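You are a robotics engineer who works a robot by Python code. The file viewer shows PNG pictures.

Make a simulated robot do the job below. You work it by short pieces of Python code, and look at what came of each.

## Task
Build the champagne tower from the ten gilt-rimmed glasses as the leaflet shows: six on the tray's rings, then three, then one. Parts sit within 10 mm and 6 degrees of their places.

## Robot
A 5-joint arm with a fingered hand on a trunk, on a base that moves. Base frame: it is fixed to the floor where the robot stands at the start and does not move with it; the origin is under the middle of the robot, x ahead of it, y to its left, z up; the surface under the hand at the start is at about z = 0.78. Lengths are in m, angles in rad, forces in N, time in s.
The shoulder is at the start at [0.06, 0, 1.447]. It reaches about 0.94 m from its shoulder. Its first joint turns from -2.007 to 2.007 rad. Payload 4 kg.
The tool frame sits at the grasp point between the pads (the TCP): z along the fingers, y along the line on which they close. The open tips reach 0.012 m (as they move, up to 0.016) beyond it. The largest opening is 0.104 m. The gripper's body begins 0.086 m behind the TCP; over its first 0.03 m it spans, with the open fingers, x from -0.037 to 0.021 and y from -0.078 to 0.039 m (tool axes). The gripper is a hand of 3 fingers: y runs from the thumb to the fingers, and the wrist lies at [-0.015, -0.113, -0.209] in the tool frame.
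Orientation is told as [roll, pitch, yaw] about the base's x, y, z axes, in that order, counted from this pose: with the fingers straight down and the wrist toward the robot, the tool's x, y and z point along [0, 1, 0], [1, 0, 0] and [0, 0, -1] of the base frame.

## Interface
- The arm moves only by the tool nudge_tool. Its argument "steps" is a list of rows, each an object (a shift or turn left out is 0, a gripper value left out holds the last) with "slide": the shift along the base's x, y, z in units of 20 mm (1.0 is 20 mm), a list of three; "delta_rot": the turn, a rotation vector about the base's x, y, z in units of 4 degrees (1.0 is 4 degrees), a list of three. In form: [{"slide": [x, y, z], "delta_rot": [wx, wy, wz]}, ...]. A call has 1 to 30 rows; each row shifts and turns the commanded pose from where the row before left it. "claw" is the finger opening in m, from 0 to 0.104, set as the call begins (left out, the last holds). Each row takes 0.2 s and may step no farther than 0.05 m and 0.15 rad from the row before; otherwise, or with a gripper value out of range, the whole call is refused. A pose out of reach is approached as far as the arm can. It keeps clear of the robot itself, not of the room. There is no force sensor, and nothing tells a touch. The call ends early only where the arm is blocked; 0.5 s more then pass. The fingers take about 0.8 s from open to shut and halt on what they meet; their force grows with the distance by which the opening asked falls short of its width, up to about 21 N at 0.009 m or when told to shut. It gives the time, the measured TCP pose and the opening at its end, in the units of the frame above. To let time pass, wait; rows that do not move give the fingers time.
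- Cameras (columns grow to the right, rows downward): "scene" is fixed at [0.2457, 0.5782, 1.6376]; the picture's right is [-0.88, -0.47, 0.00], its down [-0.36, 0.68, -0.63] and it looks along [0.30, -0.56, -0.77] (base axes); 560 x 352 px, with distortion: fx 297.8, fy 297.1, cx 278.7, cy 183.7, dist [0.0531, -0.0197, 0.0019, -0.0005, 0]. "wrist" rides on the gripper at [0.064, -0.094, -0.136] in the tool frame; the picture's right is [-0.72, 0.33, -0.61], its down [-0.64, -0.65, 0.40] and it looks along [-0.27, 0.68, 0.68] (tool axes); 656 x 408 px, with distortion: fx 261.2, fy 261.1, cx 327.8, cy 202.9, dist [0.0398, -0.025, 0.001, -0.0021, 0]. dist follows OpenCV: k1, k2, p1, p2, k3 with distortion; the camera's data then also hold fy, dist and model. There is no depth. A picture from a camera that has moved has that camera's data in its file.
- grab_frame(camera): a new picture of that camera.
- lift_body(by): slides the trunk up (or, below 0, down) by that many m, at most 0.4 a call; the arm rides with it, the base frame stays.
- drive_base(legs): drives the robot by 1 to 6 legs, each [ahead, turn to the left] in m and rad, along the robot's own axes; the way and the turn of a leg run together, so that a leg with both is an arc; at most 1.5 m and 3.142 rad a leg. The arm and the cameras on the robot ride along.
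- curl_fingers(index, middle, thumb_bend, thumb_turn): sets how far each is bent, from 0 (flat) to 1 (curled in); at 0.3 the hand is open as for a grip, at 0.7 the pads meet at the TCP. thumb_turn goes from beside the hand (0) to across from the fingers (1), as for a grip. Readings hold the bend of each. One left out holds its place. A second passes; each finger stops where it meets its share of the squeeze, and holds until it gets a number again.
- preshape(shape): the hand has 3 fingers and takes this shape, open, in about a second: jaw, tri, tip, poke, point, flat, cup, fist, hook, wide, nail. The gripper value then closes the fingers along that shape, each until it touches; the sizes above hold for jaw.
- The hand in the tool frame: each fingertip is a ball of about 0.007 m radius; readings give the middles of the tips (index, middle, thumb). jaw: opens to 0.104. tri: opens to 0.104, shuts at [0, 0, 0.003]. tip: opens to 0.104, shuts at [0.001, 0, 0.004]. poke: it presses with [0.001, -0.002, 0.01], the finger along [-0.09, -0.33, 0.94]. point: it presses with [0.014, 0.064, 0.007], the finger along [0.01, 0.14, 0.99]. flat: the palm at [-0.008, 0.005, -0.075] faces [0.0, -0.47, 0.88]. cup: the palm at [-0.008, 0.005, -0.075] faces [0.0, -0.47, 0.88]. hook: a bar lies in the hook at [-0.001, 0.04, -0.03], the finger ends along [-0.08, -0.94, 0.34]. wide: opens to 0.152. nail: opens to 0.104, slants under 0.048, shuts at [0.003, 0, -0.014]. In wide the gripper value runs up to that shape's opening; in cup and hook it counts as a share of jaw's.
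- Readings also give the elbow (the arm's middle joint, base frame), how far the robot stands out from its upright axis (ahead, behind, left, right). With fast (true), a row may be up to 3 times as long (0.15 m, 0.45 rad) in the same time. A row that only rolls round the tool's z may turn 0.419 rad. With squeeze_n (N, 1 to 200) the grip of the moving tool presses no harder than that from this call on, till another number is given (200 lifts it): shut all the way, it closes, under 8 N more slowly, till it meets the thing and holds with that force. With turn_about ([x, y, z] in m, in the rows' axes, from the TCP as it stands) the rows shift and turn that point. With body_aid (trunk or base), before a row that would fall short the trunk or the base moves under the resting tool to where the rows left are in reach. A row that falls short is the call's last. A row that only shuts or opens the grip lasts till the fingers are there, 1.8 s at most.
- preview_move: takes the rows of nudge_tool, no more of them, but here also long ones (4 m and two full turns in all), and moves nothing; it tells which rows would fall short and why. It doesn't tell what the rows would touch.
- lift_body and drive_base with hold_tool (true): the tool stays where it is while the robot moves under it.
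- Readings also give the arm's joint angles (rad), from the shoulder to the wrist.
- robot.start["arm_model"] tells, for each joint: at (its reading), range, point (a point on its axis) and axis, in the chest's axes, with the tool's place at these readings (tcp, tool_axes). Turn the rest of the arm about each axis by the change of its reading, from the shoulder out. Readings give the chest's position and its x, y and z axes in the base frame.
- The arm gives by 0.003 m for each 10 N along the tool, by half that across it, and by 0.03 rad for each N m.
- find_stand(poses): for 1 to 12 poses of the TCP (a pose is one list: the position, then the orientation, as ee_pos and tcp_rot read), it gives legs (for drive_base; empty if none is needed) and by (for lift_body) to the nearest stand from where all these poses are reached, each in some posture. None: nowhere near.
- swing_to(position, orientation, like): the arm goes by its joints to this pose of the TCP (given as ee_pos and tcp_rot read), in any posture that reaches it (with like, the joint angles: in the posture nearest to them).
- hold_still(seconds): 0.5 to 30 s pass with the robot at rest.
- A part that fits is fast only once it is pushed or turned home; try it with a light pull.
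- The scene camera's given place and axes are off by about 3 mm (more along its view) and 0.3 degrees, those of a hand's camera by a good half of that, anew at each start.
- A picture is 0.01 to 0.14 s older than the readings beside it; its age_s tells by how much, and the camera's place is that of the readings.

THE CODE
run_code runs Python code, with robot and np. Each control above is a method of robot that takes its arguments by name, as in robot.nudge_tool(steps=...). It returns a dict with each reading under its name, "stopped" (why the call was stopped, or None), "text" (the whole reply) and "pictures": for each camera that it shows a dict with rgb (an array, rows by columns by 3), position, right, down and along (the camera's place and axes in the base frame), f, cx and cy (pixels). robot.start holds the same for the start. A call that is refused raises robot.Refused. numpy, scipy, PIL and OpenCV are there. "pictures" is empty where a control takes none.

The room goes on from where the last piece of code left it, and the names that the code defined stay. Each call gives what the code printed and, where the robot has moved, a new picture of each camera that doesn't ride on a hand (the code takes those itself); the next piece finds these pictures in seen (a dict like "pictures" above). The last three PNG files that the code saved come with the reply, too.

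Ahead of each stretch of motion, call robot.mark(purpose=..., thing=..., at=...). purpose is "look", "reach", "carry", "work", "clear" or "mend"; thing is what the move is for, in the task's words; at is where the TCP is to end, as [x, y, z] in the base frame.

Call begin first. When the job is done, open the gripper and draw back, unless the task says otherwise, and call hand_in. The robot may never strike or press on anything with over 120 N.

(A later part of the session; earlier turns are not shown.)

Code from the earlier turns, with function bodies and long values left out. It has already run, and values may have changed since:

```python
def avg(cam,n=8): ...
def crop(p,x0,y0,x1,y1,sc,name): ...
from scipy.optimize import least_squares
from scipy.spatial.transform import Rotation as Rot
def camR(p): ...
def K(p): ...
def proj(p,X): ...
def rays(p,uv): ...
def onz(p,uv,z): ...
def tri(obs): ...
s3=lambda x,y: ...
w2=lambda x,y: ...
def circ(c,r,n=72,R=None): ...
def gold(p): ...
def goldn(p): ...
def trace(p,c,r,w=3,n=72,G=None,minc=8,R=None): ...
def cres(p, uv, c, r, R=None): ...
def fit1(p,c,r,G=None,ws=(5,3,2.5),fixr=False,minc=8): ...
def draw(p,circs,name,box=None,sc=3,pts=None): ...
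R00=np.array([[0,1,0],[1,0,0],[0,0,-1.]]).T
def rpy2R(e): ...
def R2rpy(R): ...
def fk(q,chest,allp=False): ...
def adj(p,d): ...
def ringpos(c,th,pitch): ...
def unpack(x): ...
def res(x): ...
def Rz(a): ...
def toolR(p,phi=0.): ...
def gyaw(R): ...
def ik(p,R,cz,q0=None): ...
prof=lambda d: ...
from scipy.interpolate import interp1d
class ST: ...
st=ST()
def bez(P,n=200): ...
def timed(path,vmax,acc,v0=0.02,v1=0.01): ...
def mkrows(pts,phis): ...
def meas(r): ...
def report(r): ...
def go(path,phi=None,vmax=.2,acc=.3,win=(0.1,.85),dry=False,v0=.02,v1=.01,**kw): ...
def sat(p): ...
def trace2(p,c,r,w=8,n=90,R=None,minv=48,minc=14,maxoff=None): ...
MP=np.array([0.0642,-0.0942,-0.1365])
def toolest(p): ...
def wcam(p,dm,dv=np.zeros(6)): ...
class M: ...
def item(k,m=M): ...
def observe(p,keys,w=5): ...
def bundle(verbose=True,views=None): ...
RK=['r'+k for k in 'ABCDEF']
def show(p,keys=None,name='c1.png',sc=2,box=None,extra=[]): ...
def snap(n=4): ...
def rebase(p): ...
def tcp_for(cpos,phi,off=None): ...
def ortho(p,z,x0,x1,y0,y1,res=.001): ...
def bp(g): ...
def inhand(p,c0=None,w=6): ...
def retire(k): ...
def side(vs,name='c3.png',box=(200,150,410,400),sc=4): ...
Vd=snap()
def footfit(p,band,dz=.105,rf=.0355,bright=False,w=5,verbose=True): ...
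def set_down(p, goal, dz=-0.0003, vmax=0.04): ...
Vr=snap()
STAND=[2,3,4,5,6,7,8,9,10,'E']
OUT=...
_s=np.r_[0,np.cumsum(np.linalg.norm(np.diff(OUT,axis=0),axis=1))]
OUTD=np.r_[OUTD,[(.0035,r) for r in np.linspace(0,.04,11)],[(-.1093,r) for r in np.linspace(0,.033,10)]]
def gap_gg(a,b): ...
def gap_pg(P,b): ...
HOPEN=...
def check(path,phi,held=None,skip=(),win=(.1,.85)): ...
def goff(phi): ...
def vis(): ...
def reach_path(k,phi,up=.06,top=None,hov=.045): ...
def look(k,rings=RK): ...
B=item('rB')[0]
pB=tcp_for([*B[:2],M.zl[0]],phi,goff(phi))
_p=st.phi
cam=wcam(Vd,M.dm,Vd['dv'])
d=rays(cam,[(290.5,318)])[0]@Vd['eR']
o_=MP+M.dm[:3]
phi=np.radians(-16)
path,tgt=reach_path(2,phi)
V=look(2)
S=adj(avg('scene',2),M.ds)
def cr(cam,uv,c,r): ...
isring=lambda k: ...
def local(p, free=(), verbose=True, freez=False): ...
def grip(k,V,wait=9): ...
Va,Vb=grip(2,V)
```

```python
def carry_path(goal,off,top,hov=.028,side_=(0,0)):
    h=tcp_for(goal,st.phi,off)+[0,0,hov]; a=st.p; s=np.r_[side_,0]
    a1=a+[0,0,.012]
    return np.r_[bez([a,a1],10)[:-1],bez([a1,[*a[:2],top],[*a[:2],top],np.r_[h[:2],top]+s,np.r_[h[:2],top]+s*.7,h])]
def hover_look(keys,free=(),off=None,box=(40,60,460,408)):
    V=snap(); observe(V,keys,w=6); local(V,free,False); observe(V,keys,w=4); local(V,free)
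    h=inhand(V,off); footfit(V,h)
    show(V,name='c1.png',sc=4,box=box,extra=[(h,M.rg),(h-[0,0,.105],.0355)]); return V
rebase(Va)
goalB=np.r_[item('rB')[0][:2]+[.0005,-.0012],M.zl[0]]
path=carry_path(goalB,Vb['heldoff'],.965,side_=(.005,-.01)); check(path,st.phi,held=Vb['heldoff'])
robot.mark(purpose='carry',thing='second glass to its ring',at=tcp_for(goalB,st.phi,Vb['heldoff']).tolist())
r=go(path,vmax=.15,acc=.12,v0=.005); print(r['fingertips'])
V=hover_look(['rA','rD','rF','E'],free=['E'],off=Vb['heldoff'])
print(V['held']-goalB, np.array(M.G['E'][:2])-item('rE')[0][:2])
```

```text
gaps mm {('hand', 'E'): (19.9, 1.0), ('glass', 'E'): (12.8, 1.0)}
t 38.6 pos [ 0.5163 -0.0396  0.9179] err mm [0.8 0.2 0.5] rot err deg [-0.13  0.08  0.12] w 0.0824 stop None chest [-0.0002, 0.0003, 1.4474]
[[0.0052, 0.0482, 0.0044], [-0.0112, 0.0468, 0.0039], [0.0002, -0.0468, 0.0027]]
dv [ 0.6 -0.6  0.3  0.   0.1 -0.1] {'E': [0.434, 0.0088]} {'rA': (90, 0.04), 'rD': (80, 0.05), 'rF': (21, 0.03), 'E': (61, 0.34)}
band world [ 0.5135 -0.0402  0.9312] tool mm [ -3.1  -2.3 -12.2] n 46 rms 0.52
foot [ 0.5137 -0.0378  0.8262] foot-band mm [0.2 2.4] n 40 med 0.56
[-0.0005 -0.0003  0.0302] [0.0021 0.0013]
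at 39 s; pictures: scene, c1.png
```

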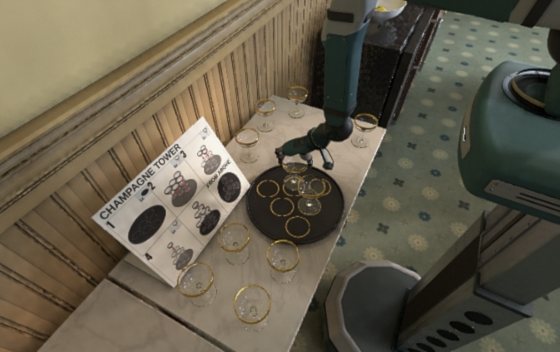

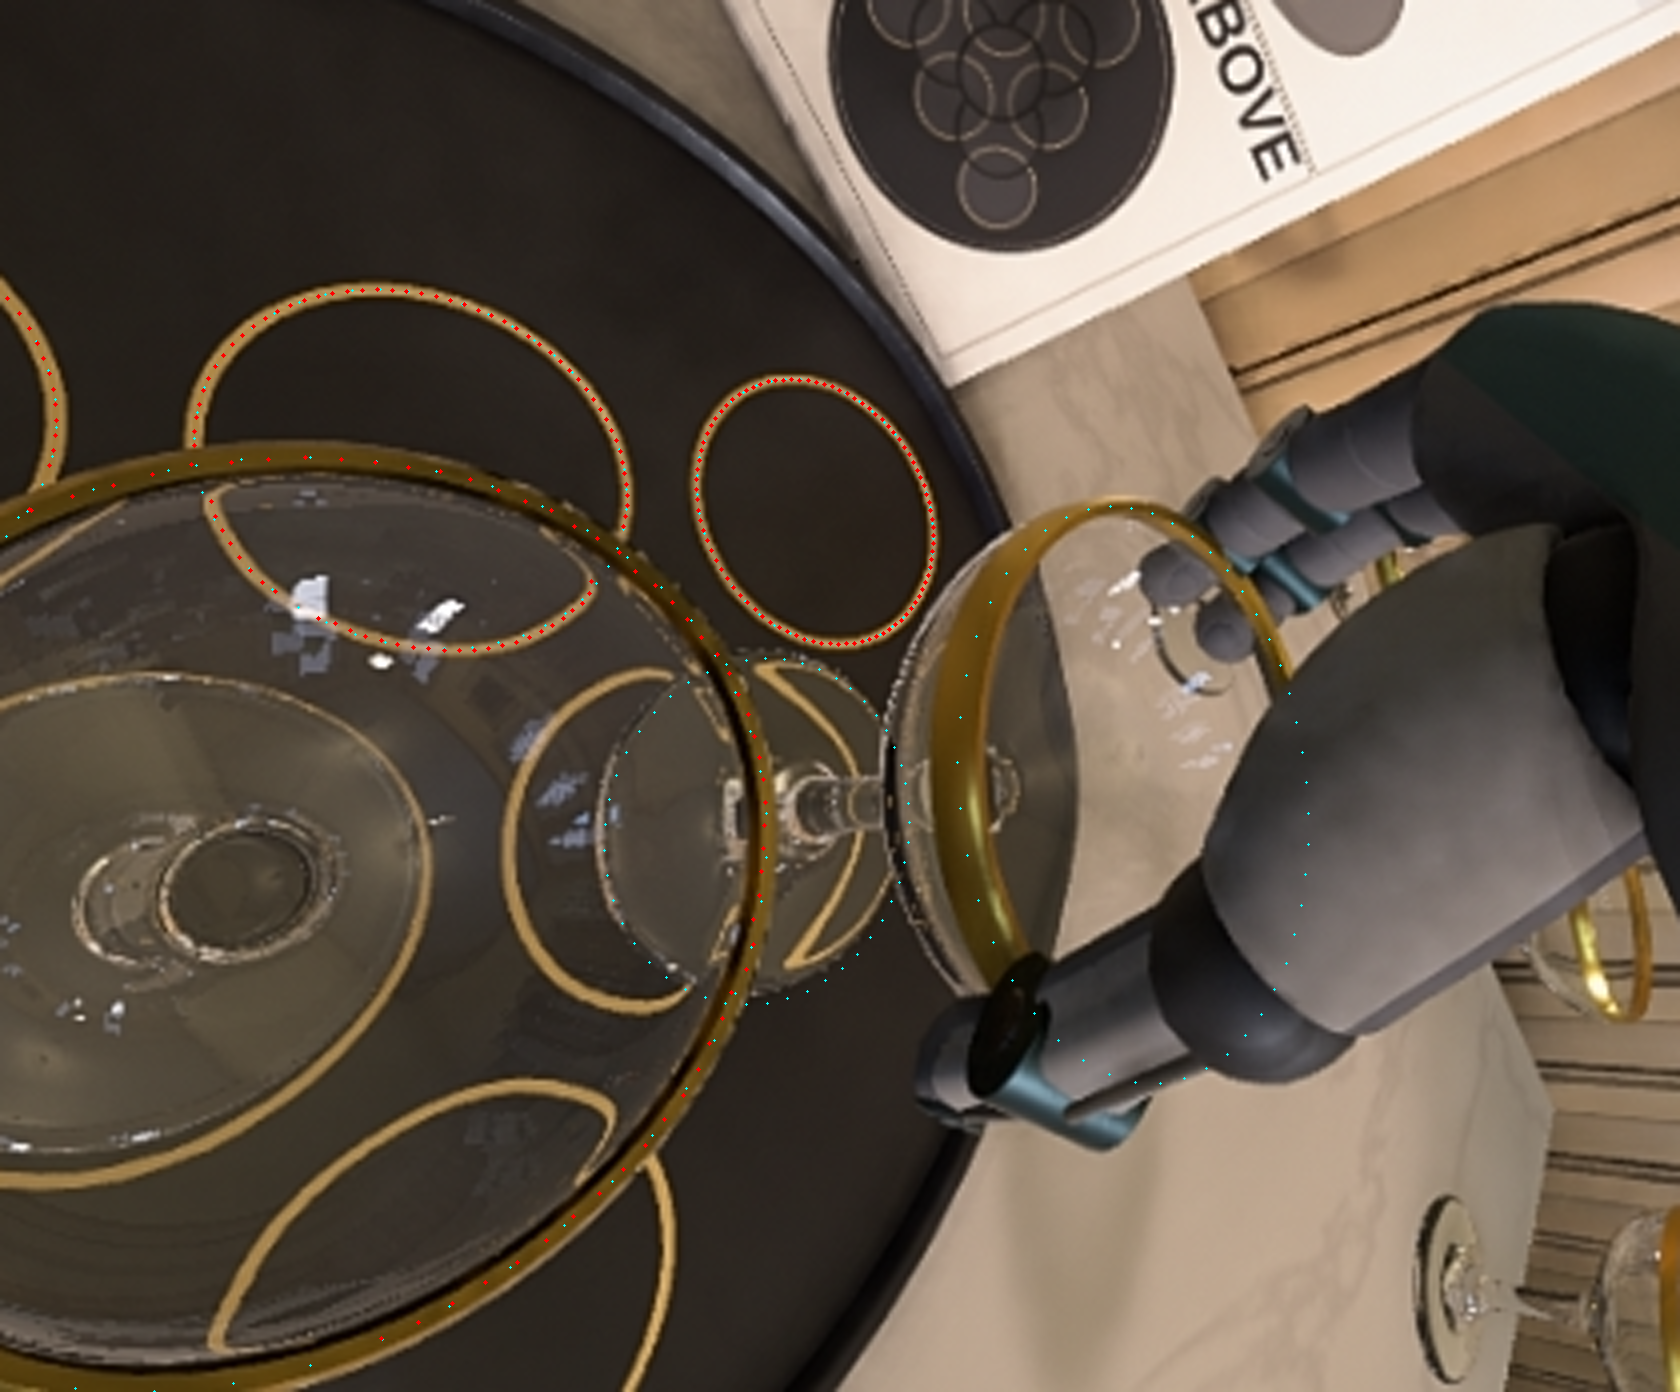

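```python
def release(name,claw=.104,keys=(),n=4):
    robot.mark(purpose='clear',thing=name,at=(st.p+[0,0,.05]).tolist())
    r=robot.nudge_tool(steps=[{}]*n,claw=claw,squeeze_n=200); report(r); print(r['fingertips'],r['bend'])
def after(key,lvl,keys,off,free=()):
    V=snap(); observe(V,keys,w=5); local(V,free); h=inhand(V,off); M.G[key]=[h[0],h[1],lvl]
    if key not in STAND: STAND.append(key)
    show(V,name='c1.png',sc=4,box=(40,60,460,408),extra=[item(key)]); return V
goalB=np.r_[item('rB')[0][:2]+[.0008,-.0012],M.zl[0]]
r=set_down(V,goalB,dz=.0005); print(r['fingertips'])
release('second glass')
Vr=after('B',0,['rA','rD','rF','E'],V['heldoff']); print(item('B')[0]-item('rB')[0])
```

```text
shift mm [  0.8   0.3 -29.7]
t 40.0 pos [ 0.5156 -0.0396  0.8902] err mm [-1.1  0.   1.2] rot err deg [-0.1  -0.03  0.09] w 0.0824 stop None chest [-0.0006, 0.0006, 1.4475]
[[0.0052, 0.0482, 0.0044], [-0.0112, 0.0468, 0.0039], [0.0002, -0.0468, 0.0027]]
t 45.8 pos [ 0.5172 -0.0396  0.8871] err mm [ 0.5  0.  -1.9] rot err deg [-0.13  0.08  0.09] w 0.0956 stop None chest [-0.0003, 0.0004, 1.4474]
[[0.0056, 0.059, 0.0025], [-0.0104, 0.0595, 0.0039], [-0.0001, -0.0599, 0.0009]] [0.31, 0.3, 0.34, 0.97]
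dv [-0.2 -0.8 -0.3  0.1  0.   0.3] {} {'rA': (66, 0.04), 'rD': (78, 0.16), 'rF': (26, 0.06), 'E': (51, 0.37)}
band world [ 0.511  -0.0393  0.9048] tool mm [ -2.9  -4.9 -16.5] n 40 rms 0.31
[-0.0025 -0.0006  0.11  ]
at 46 s; pictures: scene, c1.png
```

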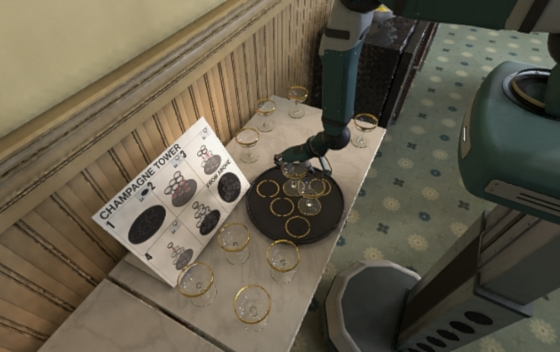

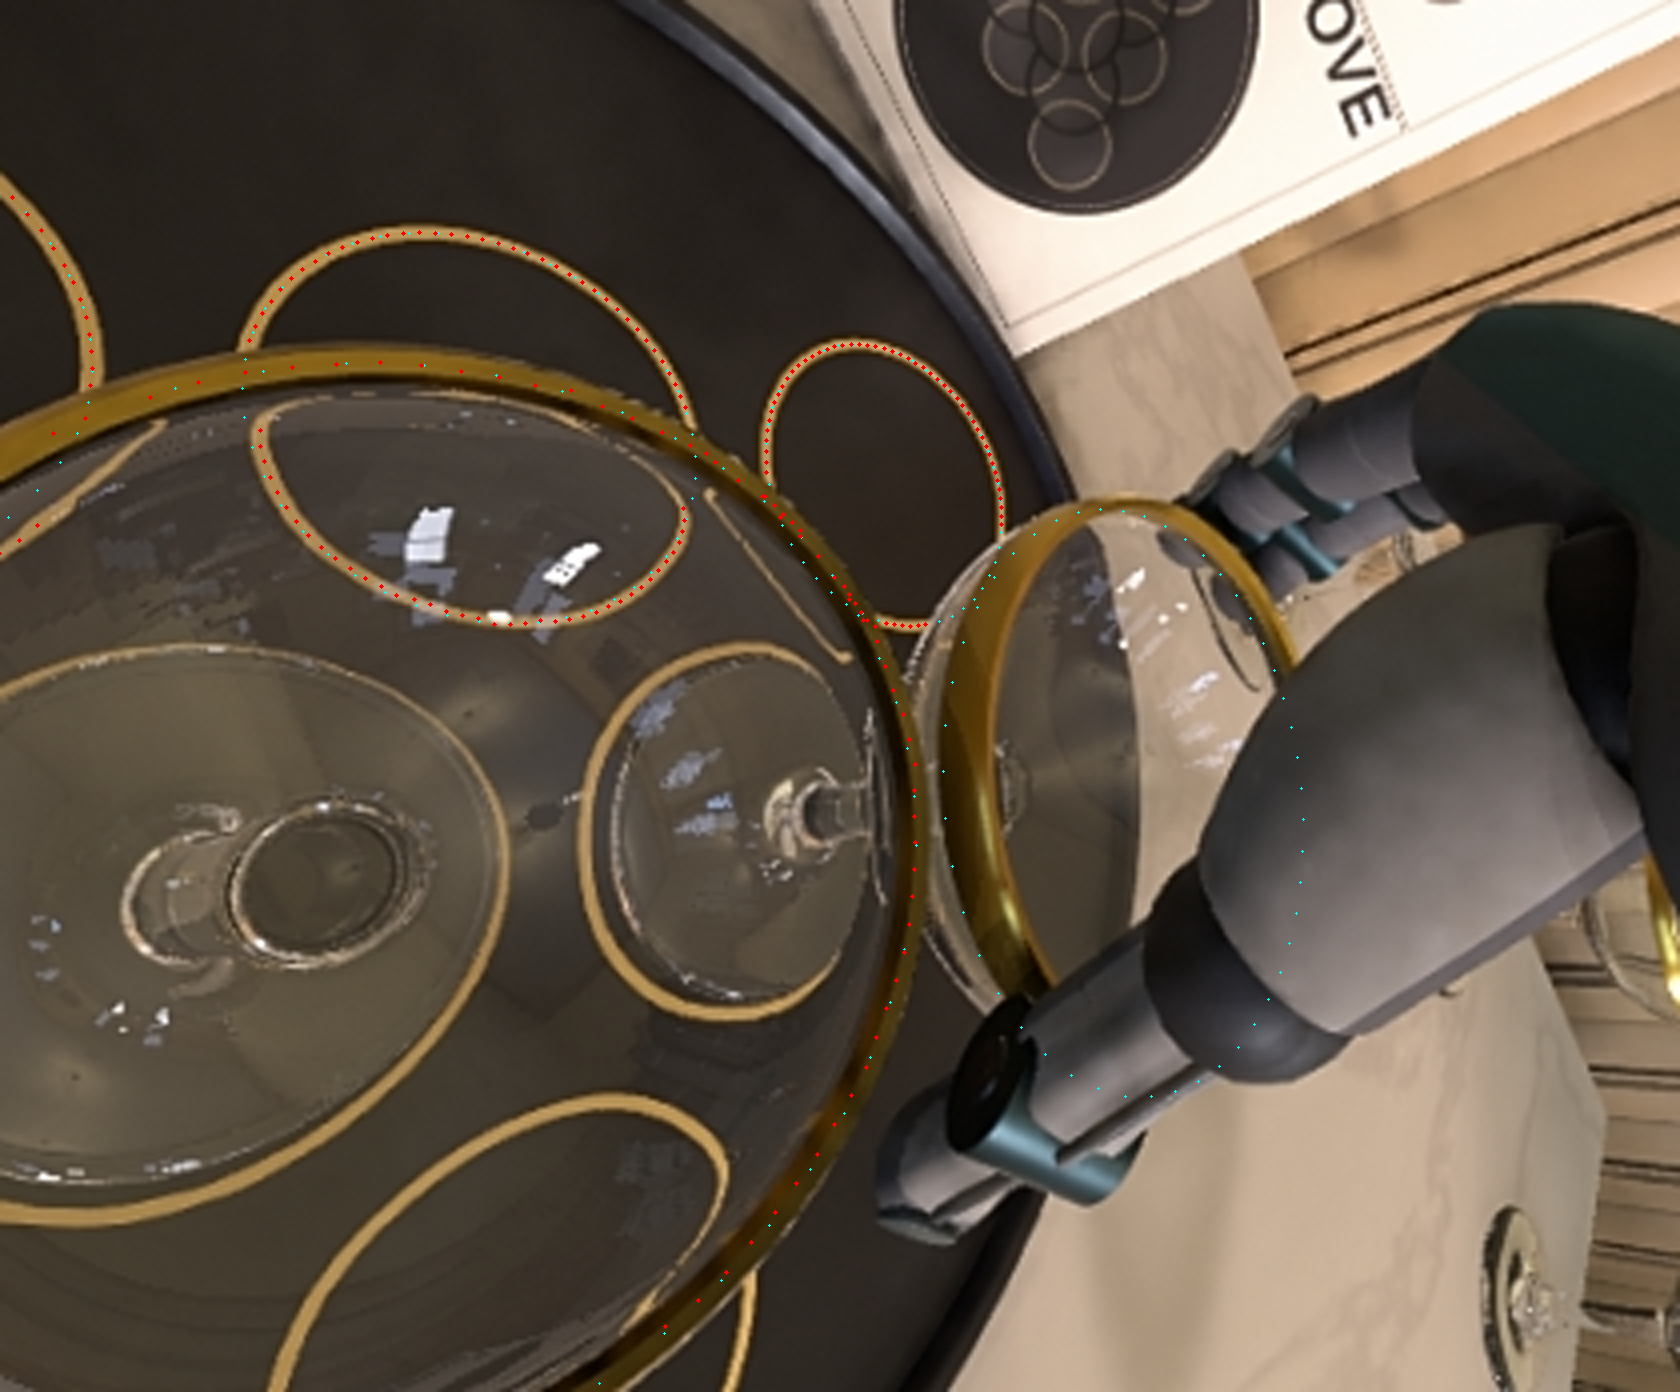

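```python
def refit(V,keys,free):
    observe(V,keys,w=6); local(V,free,False); observe(V,keys,w=4); local(V,free)
refit(Vr,['rA','rD','rF','E','B'],['B']); print(item('B')[0]-item('rB')[0])
def look(k,rings=(),others=None):
    V=snap(); keys=list(rings)+[k]+([j for j in STAND if j!=k and not isinstance(j,str)] if others is None else list(others))
    refit(V,keys,[k]); show(V)
    print('glass',k,item(k)[0],'in tool mm',np.round((item(k)[0]-V['ep']-V['dv'][:3])@V['eR']*1e3,1)); return V
rebase(Vr)
phi=np.radians(15)
D=item('rD')[0]; pD=tcp_for([*D[:2],M.zl[0]],phi,goff(phi)); print(gyaw(toolR(pD,phi)))
_p=st.phi; st.phi=phi; check(bez([pD+[0,0,.03],pD]),phi,held=goff(phi)); st.phi=_p
path,tgt=reach_path(7,phi,up=.07); check(path,phi,win=(.2,.9)); go(path,phi,dry=True,win=(.2,.9),vmax=.2,acc=.2)
```

```text
dv [-0.2 -0.8 -0.3  0.4  0.2  0.3] {'B': [0.5165, -0.0404]} {'rA': (65, 0.04), 'rD': (79, 0.12), 'rF': (19, 0.05), 'E': (57, 0.32), 'B': (32, 0.37)}
[ 0.003  -0.0018  0.11  ]
-15.405360753850001
gaps mm {('hand', 'E'): (6.6, 0.99), ('glass', 'E'): (2.0, 0.99), ('hand', 'B'): (31.3, 1.0), ('glass', 'B'): (6.3, 0.99)}
gaps mm {('hand', 'E'): (6.5, 0.0), ('hand', 'B'): (6.1, 0.0), ('hand', 7): (23.3, 1.0)}
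14 every row is in reach
fingertips at the last pose, as now bent (base frame): [[0.614, 0.288, 0.927], [0.616, 0.272, 0.921], [0.497, 0.267, 0.926]]
at 48 s; pictures: scene
```

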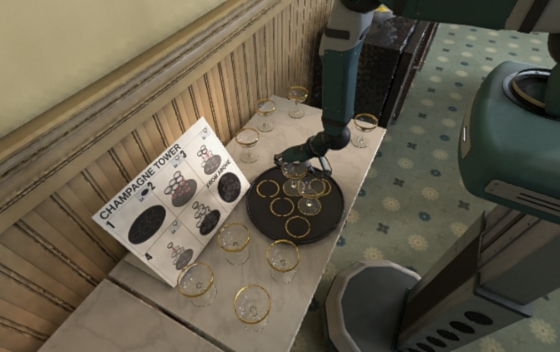

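```python
robot.mark(purpose='reach',thing='third glass',at=tgt.tolist())
r=go(path,phi,win=(.2,.9),vmax=.2,acc=.2,v0=.015); print(r['fingertips'])
V=look(7)
S=adj(avg('scene',2),M.ds); draw(S,[item(k) for k in STAND],'c2.png',(220,130,360,250),8)
```

```text
Traceback (most recent call last):
  File "code28", line 3, in <module>
    r=go(path,phi,win=(.2,.9),vmax=.2,acc=.2,v0=.015); print(r['fingertips'])
  File "code7", line 33, in go
    r=robot.nudge_tool(steps=rows,**kw); st.p,st.R,st.phi=p,R,phi; report(r); return r
Refused: row 8 steps farther than a row can; nothing moved
at 48 s; pictures: scene
```

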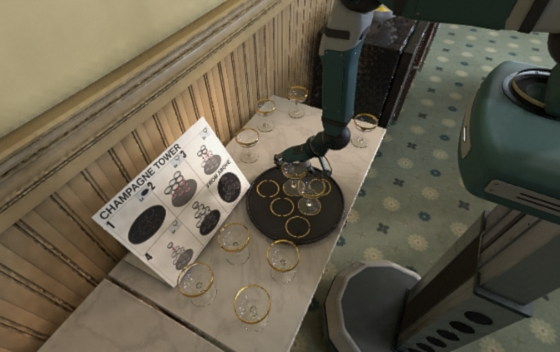

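```python
def go(path,phi=None,vmax=.2,acc=.3,win=(0.1,.85),dry=False,v0=.02,v1=.01,**kw):
    phi=st.phi if phi is None else phi
    while True:
        pts,u=timed(path,vmax,acc,v0,v1)
        a=np.clip((u-win[0])/(win[1]-win[0]),0,1); phis=st.phi+(phi-st.phi)*(3*a*a-2*a**3)
        rows,p,R=mkrows(pts,phis)
        if max(np.linalg.norm(q['delta_rot']) for q in rows)*np.radians(4)<.14: break
        vmax*=.93
    if dry: print(len(rows),robot.preview_move(steps=rows)['text']); return pts
    r=robot.nudge_tool(steps=rows,**kw); st.p,st.R,st.phi=p,R,phi; report(r); return r
r=go(path,phi,win=(.2,.95),vmax=.2,acc=.2,v0=.015); print(r['fingertips'])
V=look(7)
S=adj(avg('scene',2),M.ds); draw(S,[item(k) for k in STAND],'c2.png',(220,130,360,250),8)
```

```text
t 53.3 pos [0.5557 0.2751 0.9277] err mm [-0.2  0.8  0.6] rot err deg [ 0.08 -0.05  0.01] w 0.0956 stop None chest [-0.0003, 0.0004, 1.4474]
[[0.0056, 0.059, 0.0025], [-0.0104, 0.0595, 0.0039], [-0.0001, -0.0599, 0.0009]]
dv [-0.2 -0.5  0.  -0.2  0.2  0.1] {7: [0.5538, 0.2718]} {7: (53, 0.07), 9: (86, 0.26)}
glass 7 [0.5538 0.2718 0.8922] in tool mm [-12.2  -2.   33.8]
scene std 0.40976055194805194
at 54 s; pictures: scene, c1.png, c2.png
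```

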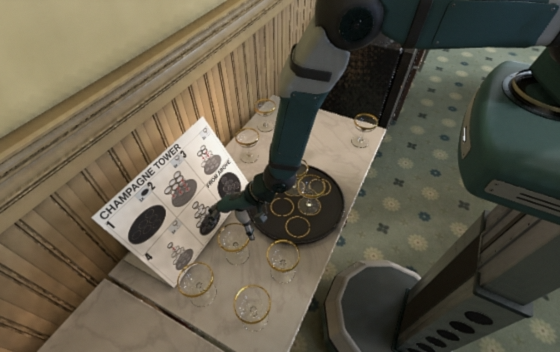

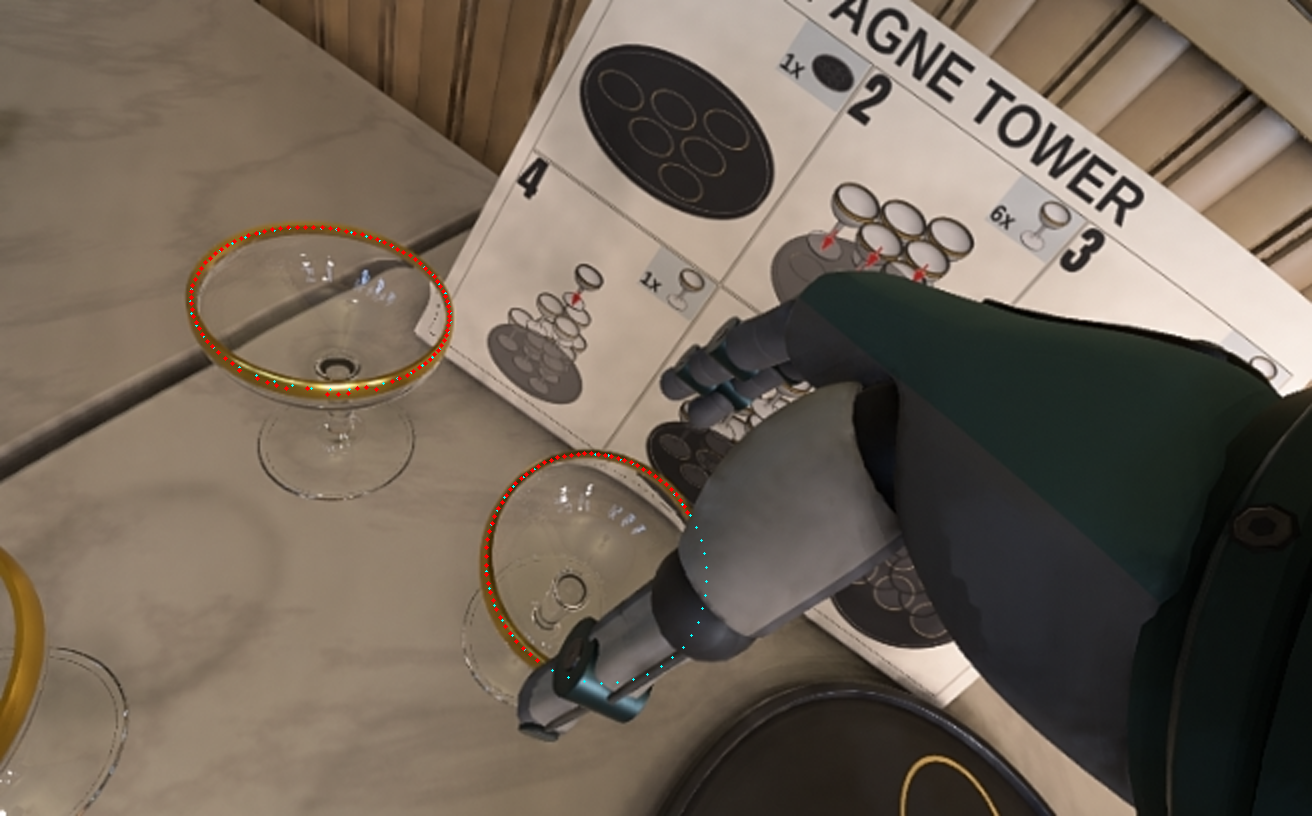

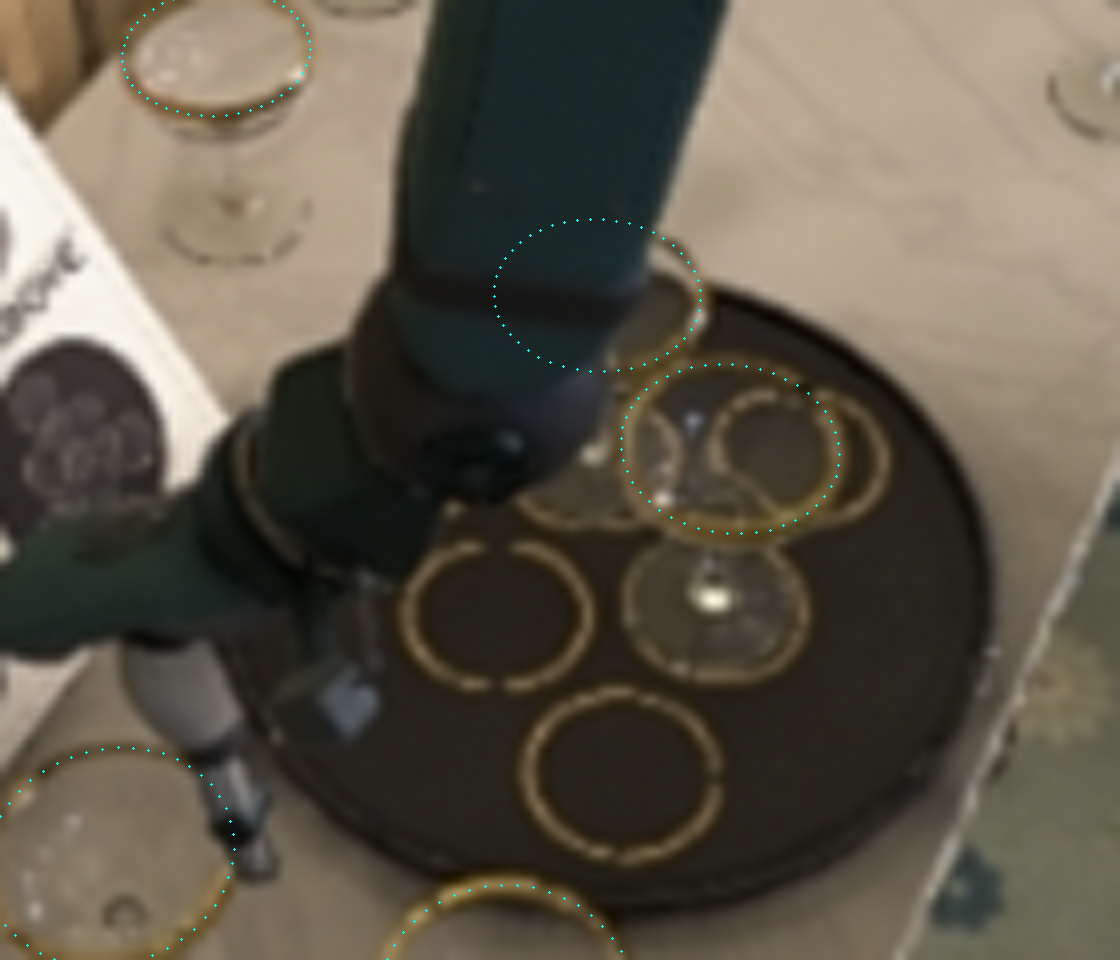

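```python
Va,Vb=grip(7,V)
```

```text
t 57.4 pos [0.5556 0.2742 0.8804] err mm [ 0.   0.3 -1.7] rot err deg [ 0.03 -0.17 -0.03] w 0.0956 stop None chest [-0.0003, 0.0006, 1.4474]
band world [0.5535 0.2717 0.8926] tool mm [  0.8  -2.1 -11.7] n 49 rms 0.41
foot [0.5528 0.2721 0.7876] foot-band mm [-0.6  0.5] n 24 med 0.14
t 60.2 pos [0.5558 0.2742 0.8803] err mm [ 0.2  0.3 -1.8] rot err deg [ 0.04 -0.23 -0.03] w 0.0823 stop None chest [-0.0003, 0.0006, 1.4474]
[[0.0067, 0.0462, 0.003], [-0.0113, 0.0446, 0.004], [0.0002, -0.0481, 0.0043]] [0.4, 0.41, 0.37, 0.99]
band world [0.5544 0.2712 0.8932] tool mm [  0.4  -1.2 -12.5] n 48 rms 0.38
foot [0.5538 0.272  0.7882] foot-band mm [-0.6  0.8] n 26 med 0.16
at 60 s; pictures: scene, c3.png
```

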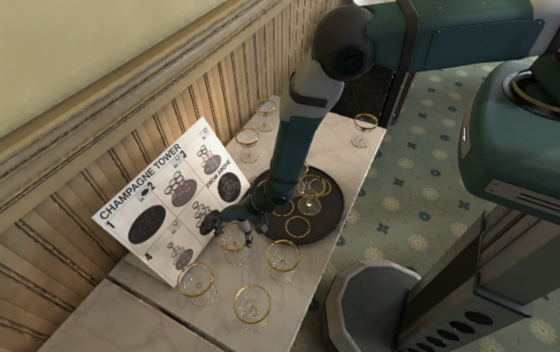

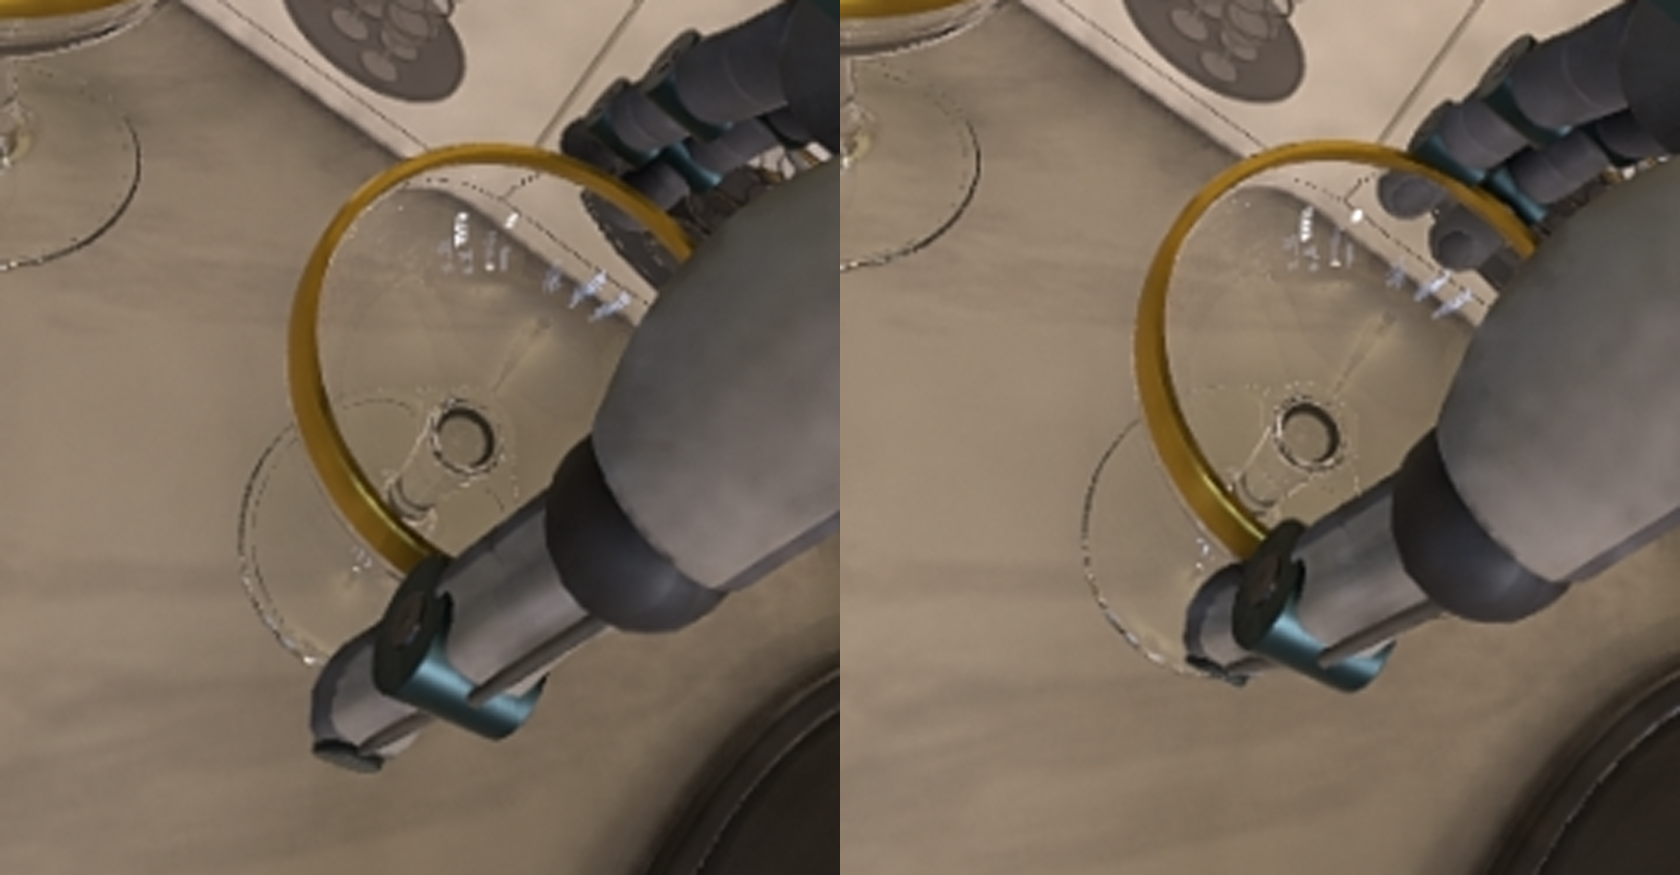

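```python
rebase(Va)
goalD=np.r_[item('rD')[0][:2]+[.0013,.0022],M.zl[0]]
path=carry_path(goalD,Vb['heldoff'],.965,side_=(.008,.012)); check(path,st.phi,held=Vb['heldoff'])
robot.mark(purpose='carry',thing='third glass to its ring',at=tcp_for(goalD,st.phi,Vb['heldoff']).tolist())
r=go(path,vmax=.15,acc=.12,v0=.005); print(r['fingertips'])
V=hover_look(['rA','rF','E','B'],free=[],off=Vb['heldoff'],box=(0,100,460,408))
print(V['held']-goalD, np.array(M.G['E'][:2])-item('rE')[0][:2])
```

```text
gaps mm {('hand', 8): (38.1, 0.03), ('hand', 'E'): (21.5, 1.0), ('glass', 'E'): (12.3, 1.0), ('glass', 'B'): (16.0, 1.0)}
t 63.7 pos [0.5168 0.0603 0.9179] err mm [0.9 0.5 1. ] rot err deg [ 0.05 -0.07 -0.25] w 0.0823 stop None chest [-0.0001, 0.0004, 1.4474]
[[0.0067, 0.0462, 0.003], [-0.0113, 0.0446, 0.004], [0.0002, -0.0481, 0.0043]]
dv [ 0.7  0.6 -0.7  0.1  3.   0.6] {} {'rA': (40, 0.16), 'rF': (42, 0.02), 'E': (37, 0.81), 'B': (36, 0.38)}
band world [0.5159 0.0578 0.9288] tool mm [  0.1  -0.9 -12.3] n 49 rms 0.37
foot [0.5147 0.0582 0.8238] foot-band mm [-1.2  0.4] n 29 med 0.21
[0.0019 0.0005 0.0278] [0.0021 0.0013]
at 64 s; pictures: scene, c1.png
```

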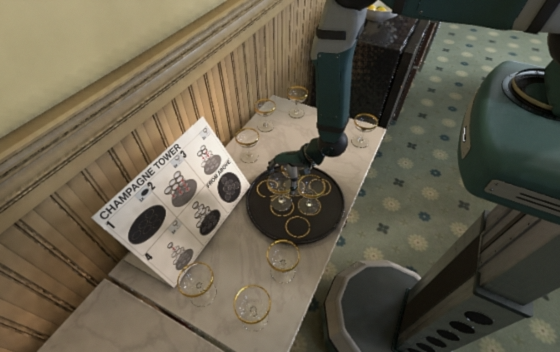

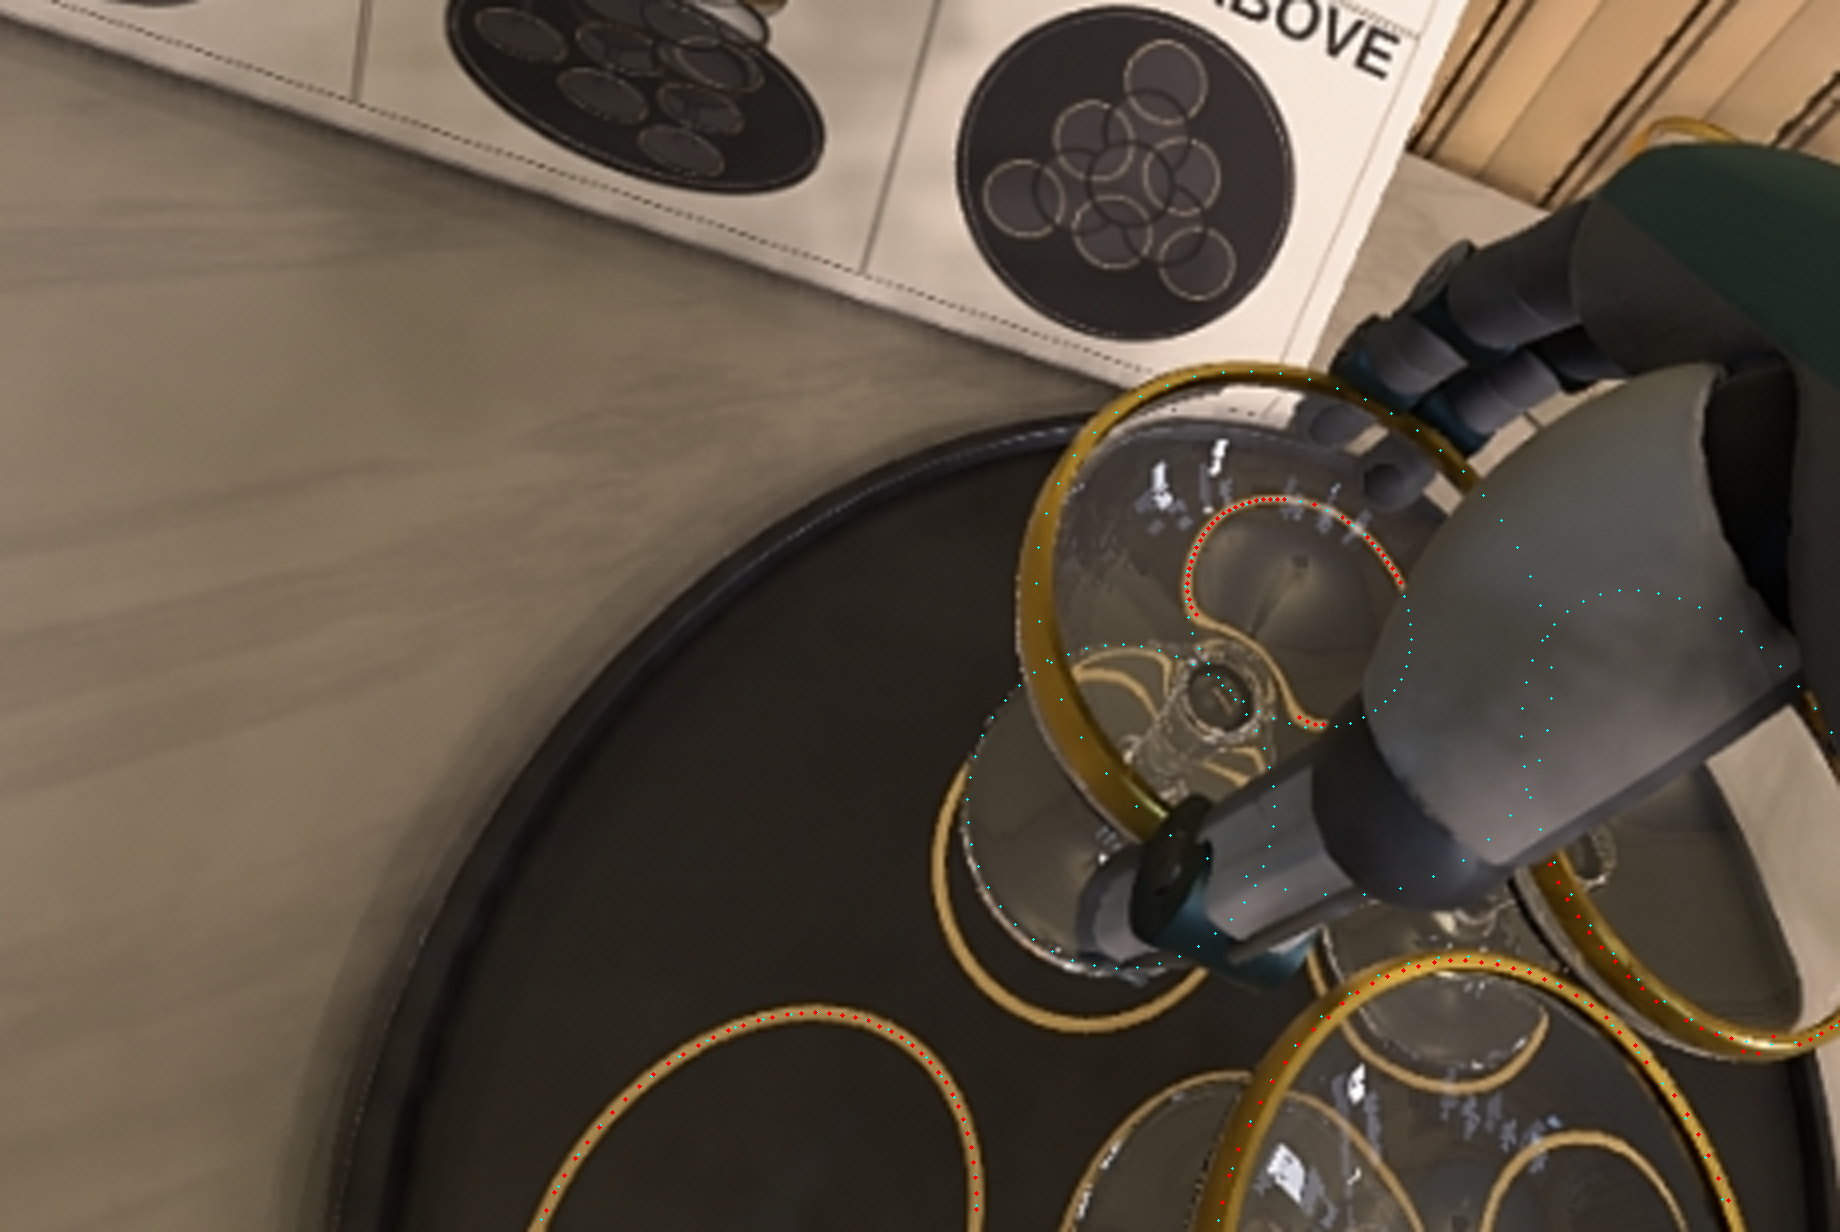

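```python
V['obs']={}; V['dv']=np.zeros(6)
observe(V,['rF','rD','E','B'],w=5)
u=V['obs']['rD']; V['obs']['rD']=u[(u[:,1]>300)&((u[:,0]<240)|(u[:,1]>346))]
local(V,['E','B']); h=inhand(V,Vb['heldoff']); footfit(V,h)
for k in 'EB': print(k,np.round((np.array(M.G[k][:2])-item('r'+k)[0][:2])*1e3,1))
print(np.round((h-item('rD')[0])*1e3,1))
show(V,name='c1.png',sc=4,box=(60,170,520,408),extra=[(h,M.rg)])
```

```text
dv [ 0.2  0.5 -0.3  0.7 -0.2  0.6] {'E': [0.4333, 0.0084], 'B': [0.5157, -0.04]} {'rF': (42, 0.03), 'rD': (31, 0.04), 'E': (38, 0.44), 'B': (35, 0.31)}
band world [0.5153 0.0577 0.9295] tool mm [  0.1  -1.1 -12.5] n 49 rms 0.37
foot [0.5145 0.0582 0.8245] foot-band mm [-0.8  0.4] n 29 med 0.2
E [1.4 0.9]
B [ 2.2 -1.4]
[  2.6   2.6 138.5]
at 64 s; pictures: c1.png
```

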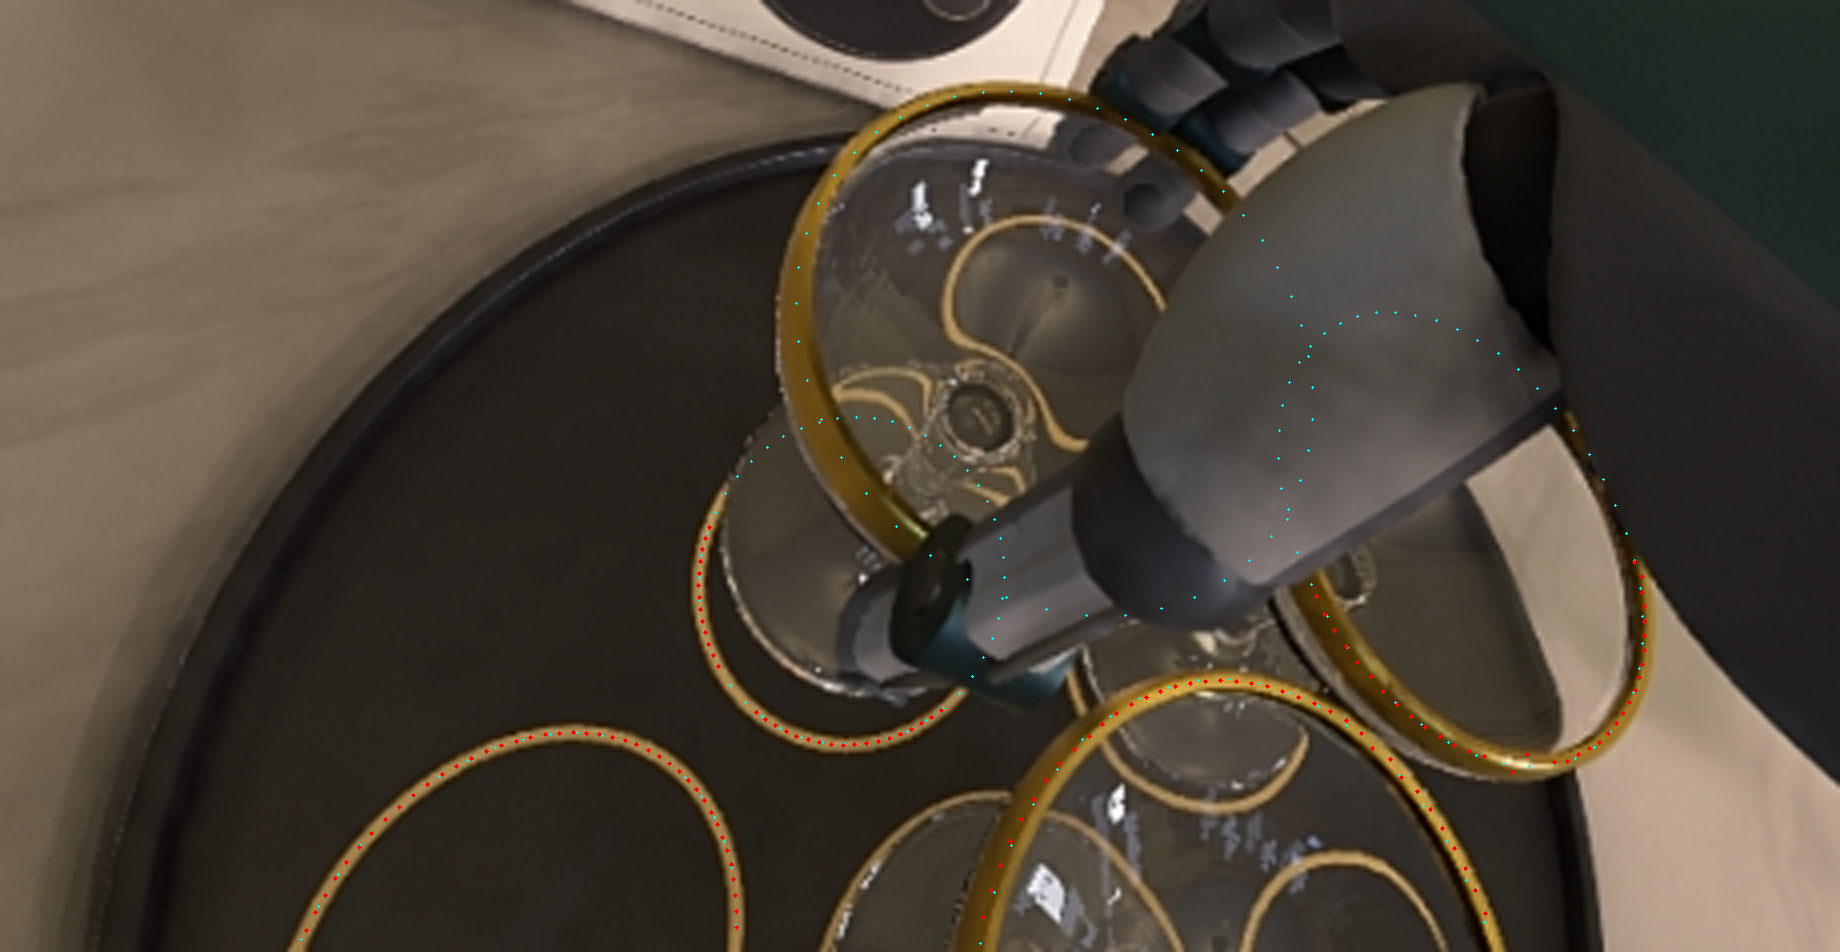

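```python
goalD=np.r_[item('rD')[0][:2]+[.0006,.0023],M.zl[0]]
r=set_down(V,goalD,dz=.0013); print(r['fingertips'])
release('third glass',claw=.104,n=1)
M.G['D']=[*goalD[:2],0]; STAND.append('D')
Vr=snap(); refit(Vr,['rF','E','B','D'],['E','B','D'])
for k in 'EBD': print(k,np.round((np.array(M.G[k][:2])-item('r'+k)[0][:2])*1e3,1))
show(Vr,name='c1.png',sc=4,box=(60,120,520,408))
```

```text
shift mm [ -2.   -0.3 -27.2]
t 65.2 pos [0.5147 0.06   0.889 ] err mm [-0.5 -0.2 -1.2] rot err deg [ 0.08  0.04 -0.31] w 0.0823 stop None chest [-0.0002, 0.0004, 1.4474]
[[0.0067, 0.0462, 0.003], [-0.0113, 0.0446, 0.004], [0.0002, -0.0481, 0.0043]]
t 66.6 pos [0.5147 0.06   0.8891] err mm [-0.5 -0.2 -1.1] rot err deg [ 0.05 -0.07 -0.31] w 0.1027 stop None chest [-0.0003, 0.0005, 1.4474]
[[0.0066, 0.0562, 0.0041], [-0.0108, 0.0594, 0.0042], [0.0, -0.06, 0.0024]] [0.32, 0.3, 0.3, 0.97]
dv [ 0.5 -0.1 -0.4  0.6  0.2 -0. ] {'E': [0.4337, 0.0085], 'B': [0.5158, -0.0391], 'D': [0.5123, 0.0569]} {'rF': (44, 0.03), 'E': (39, 0.57), 'B': (23, 0.19), 'D': (49, 0.27)}
E [1.8 1. ]
B [ 2.2 -0.5]
D [-0.4  1.8]
at 67 s; pictures: scene, c1.png
```

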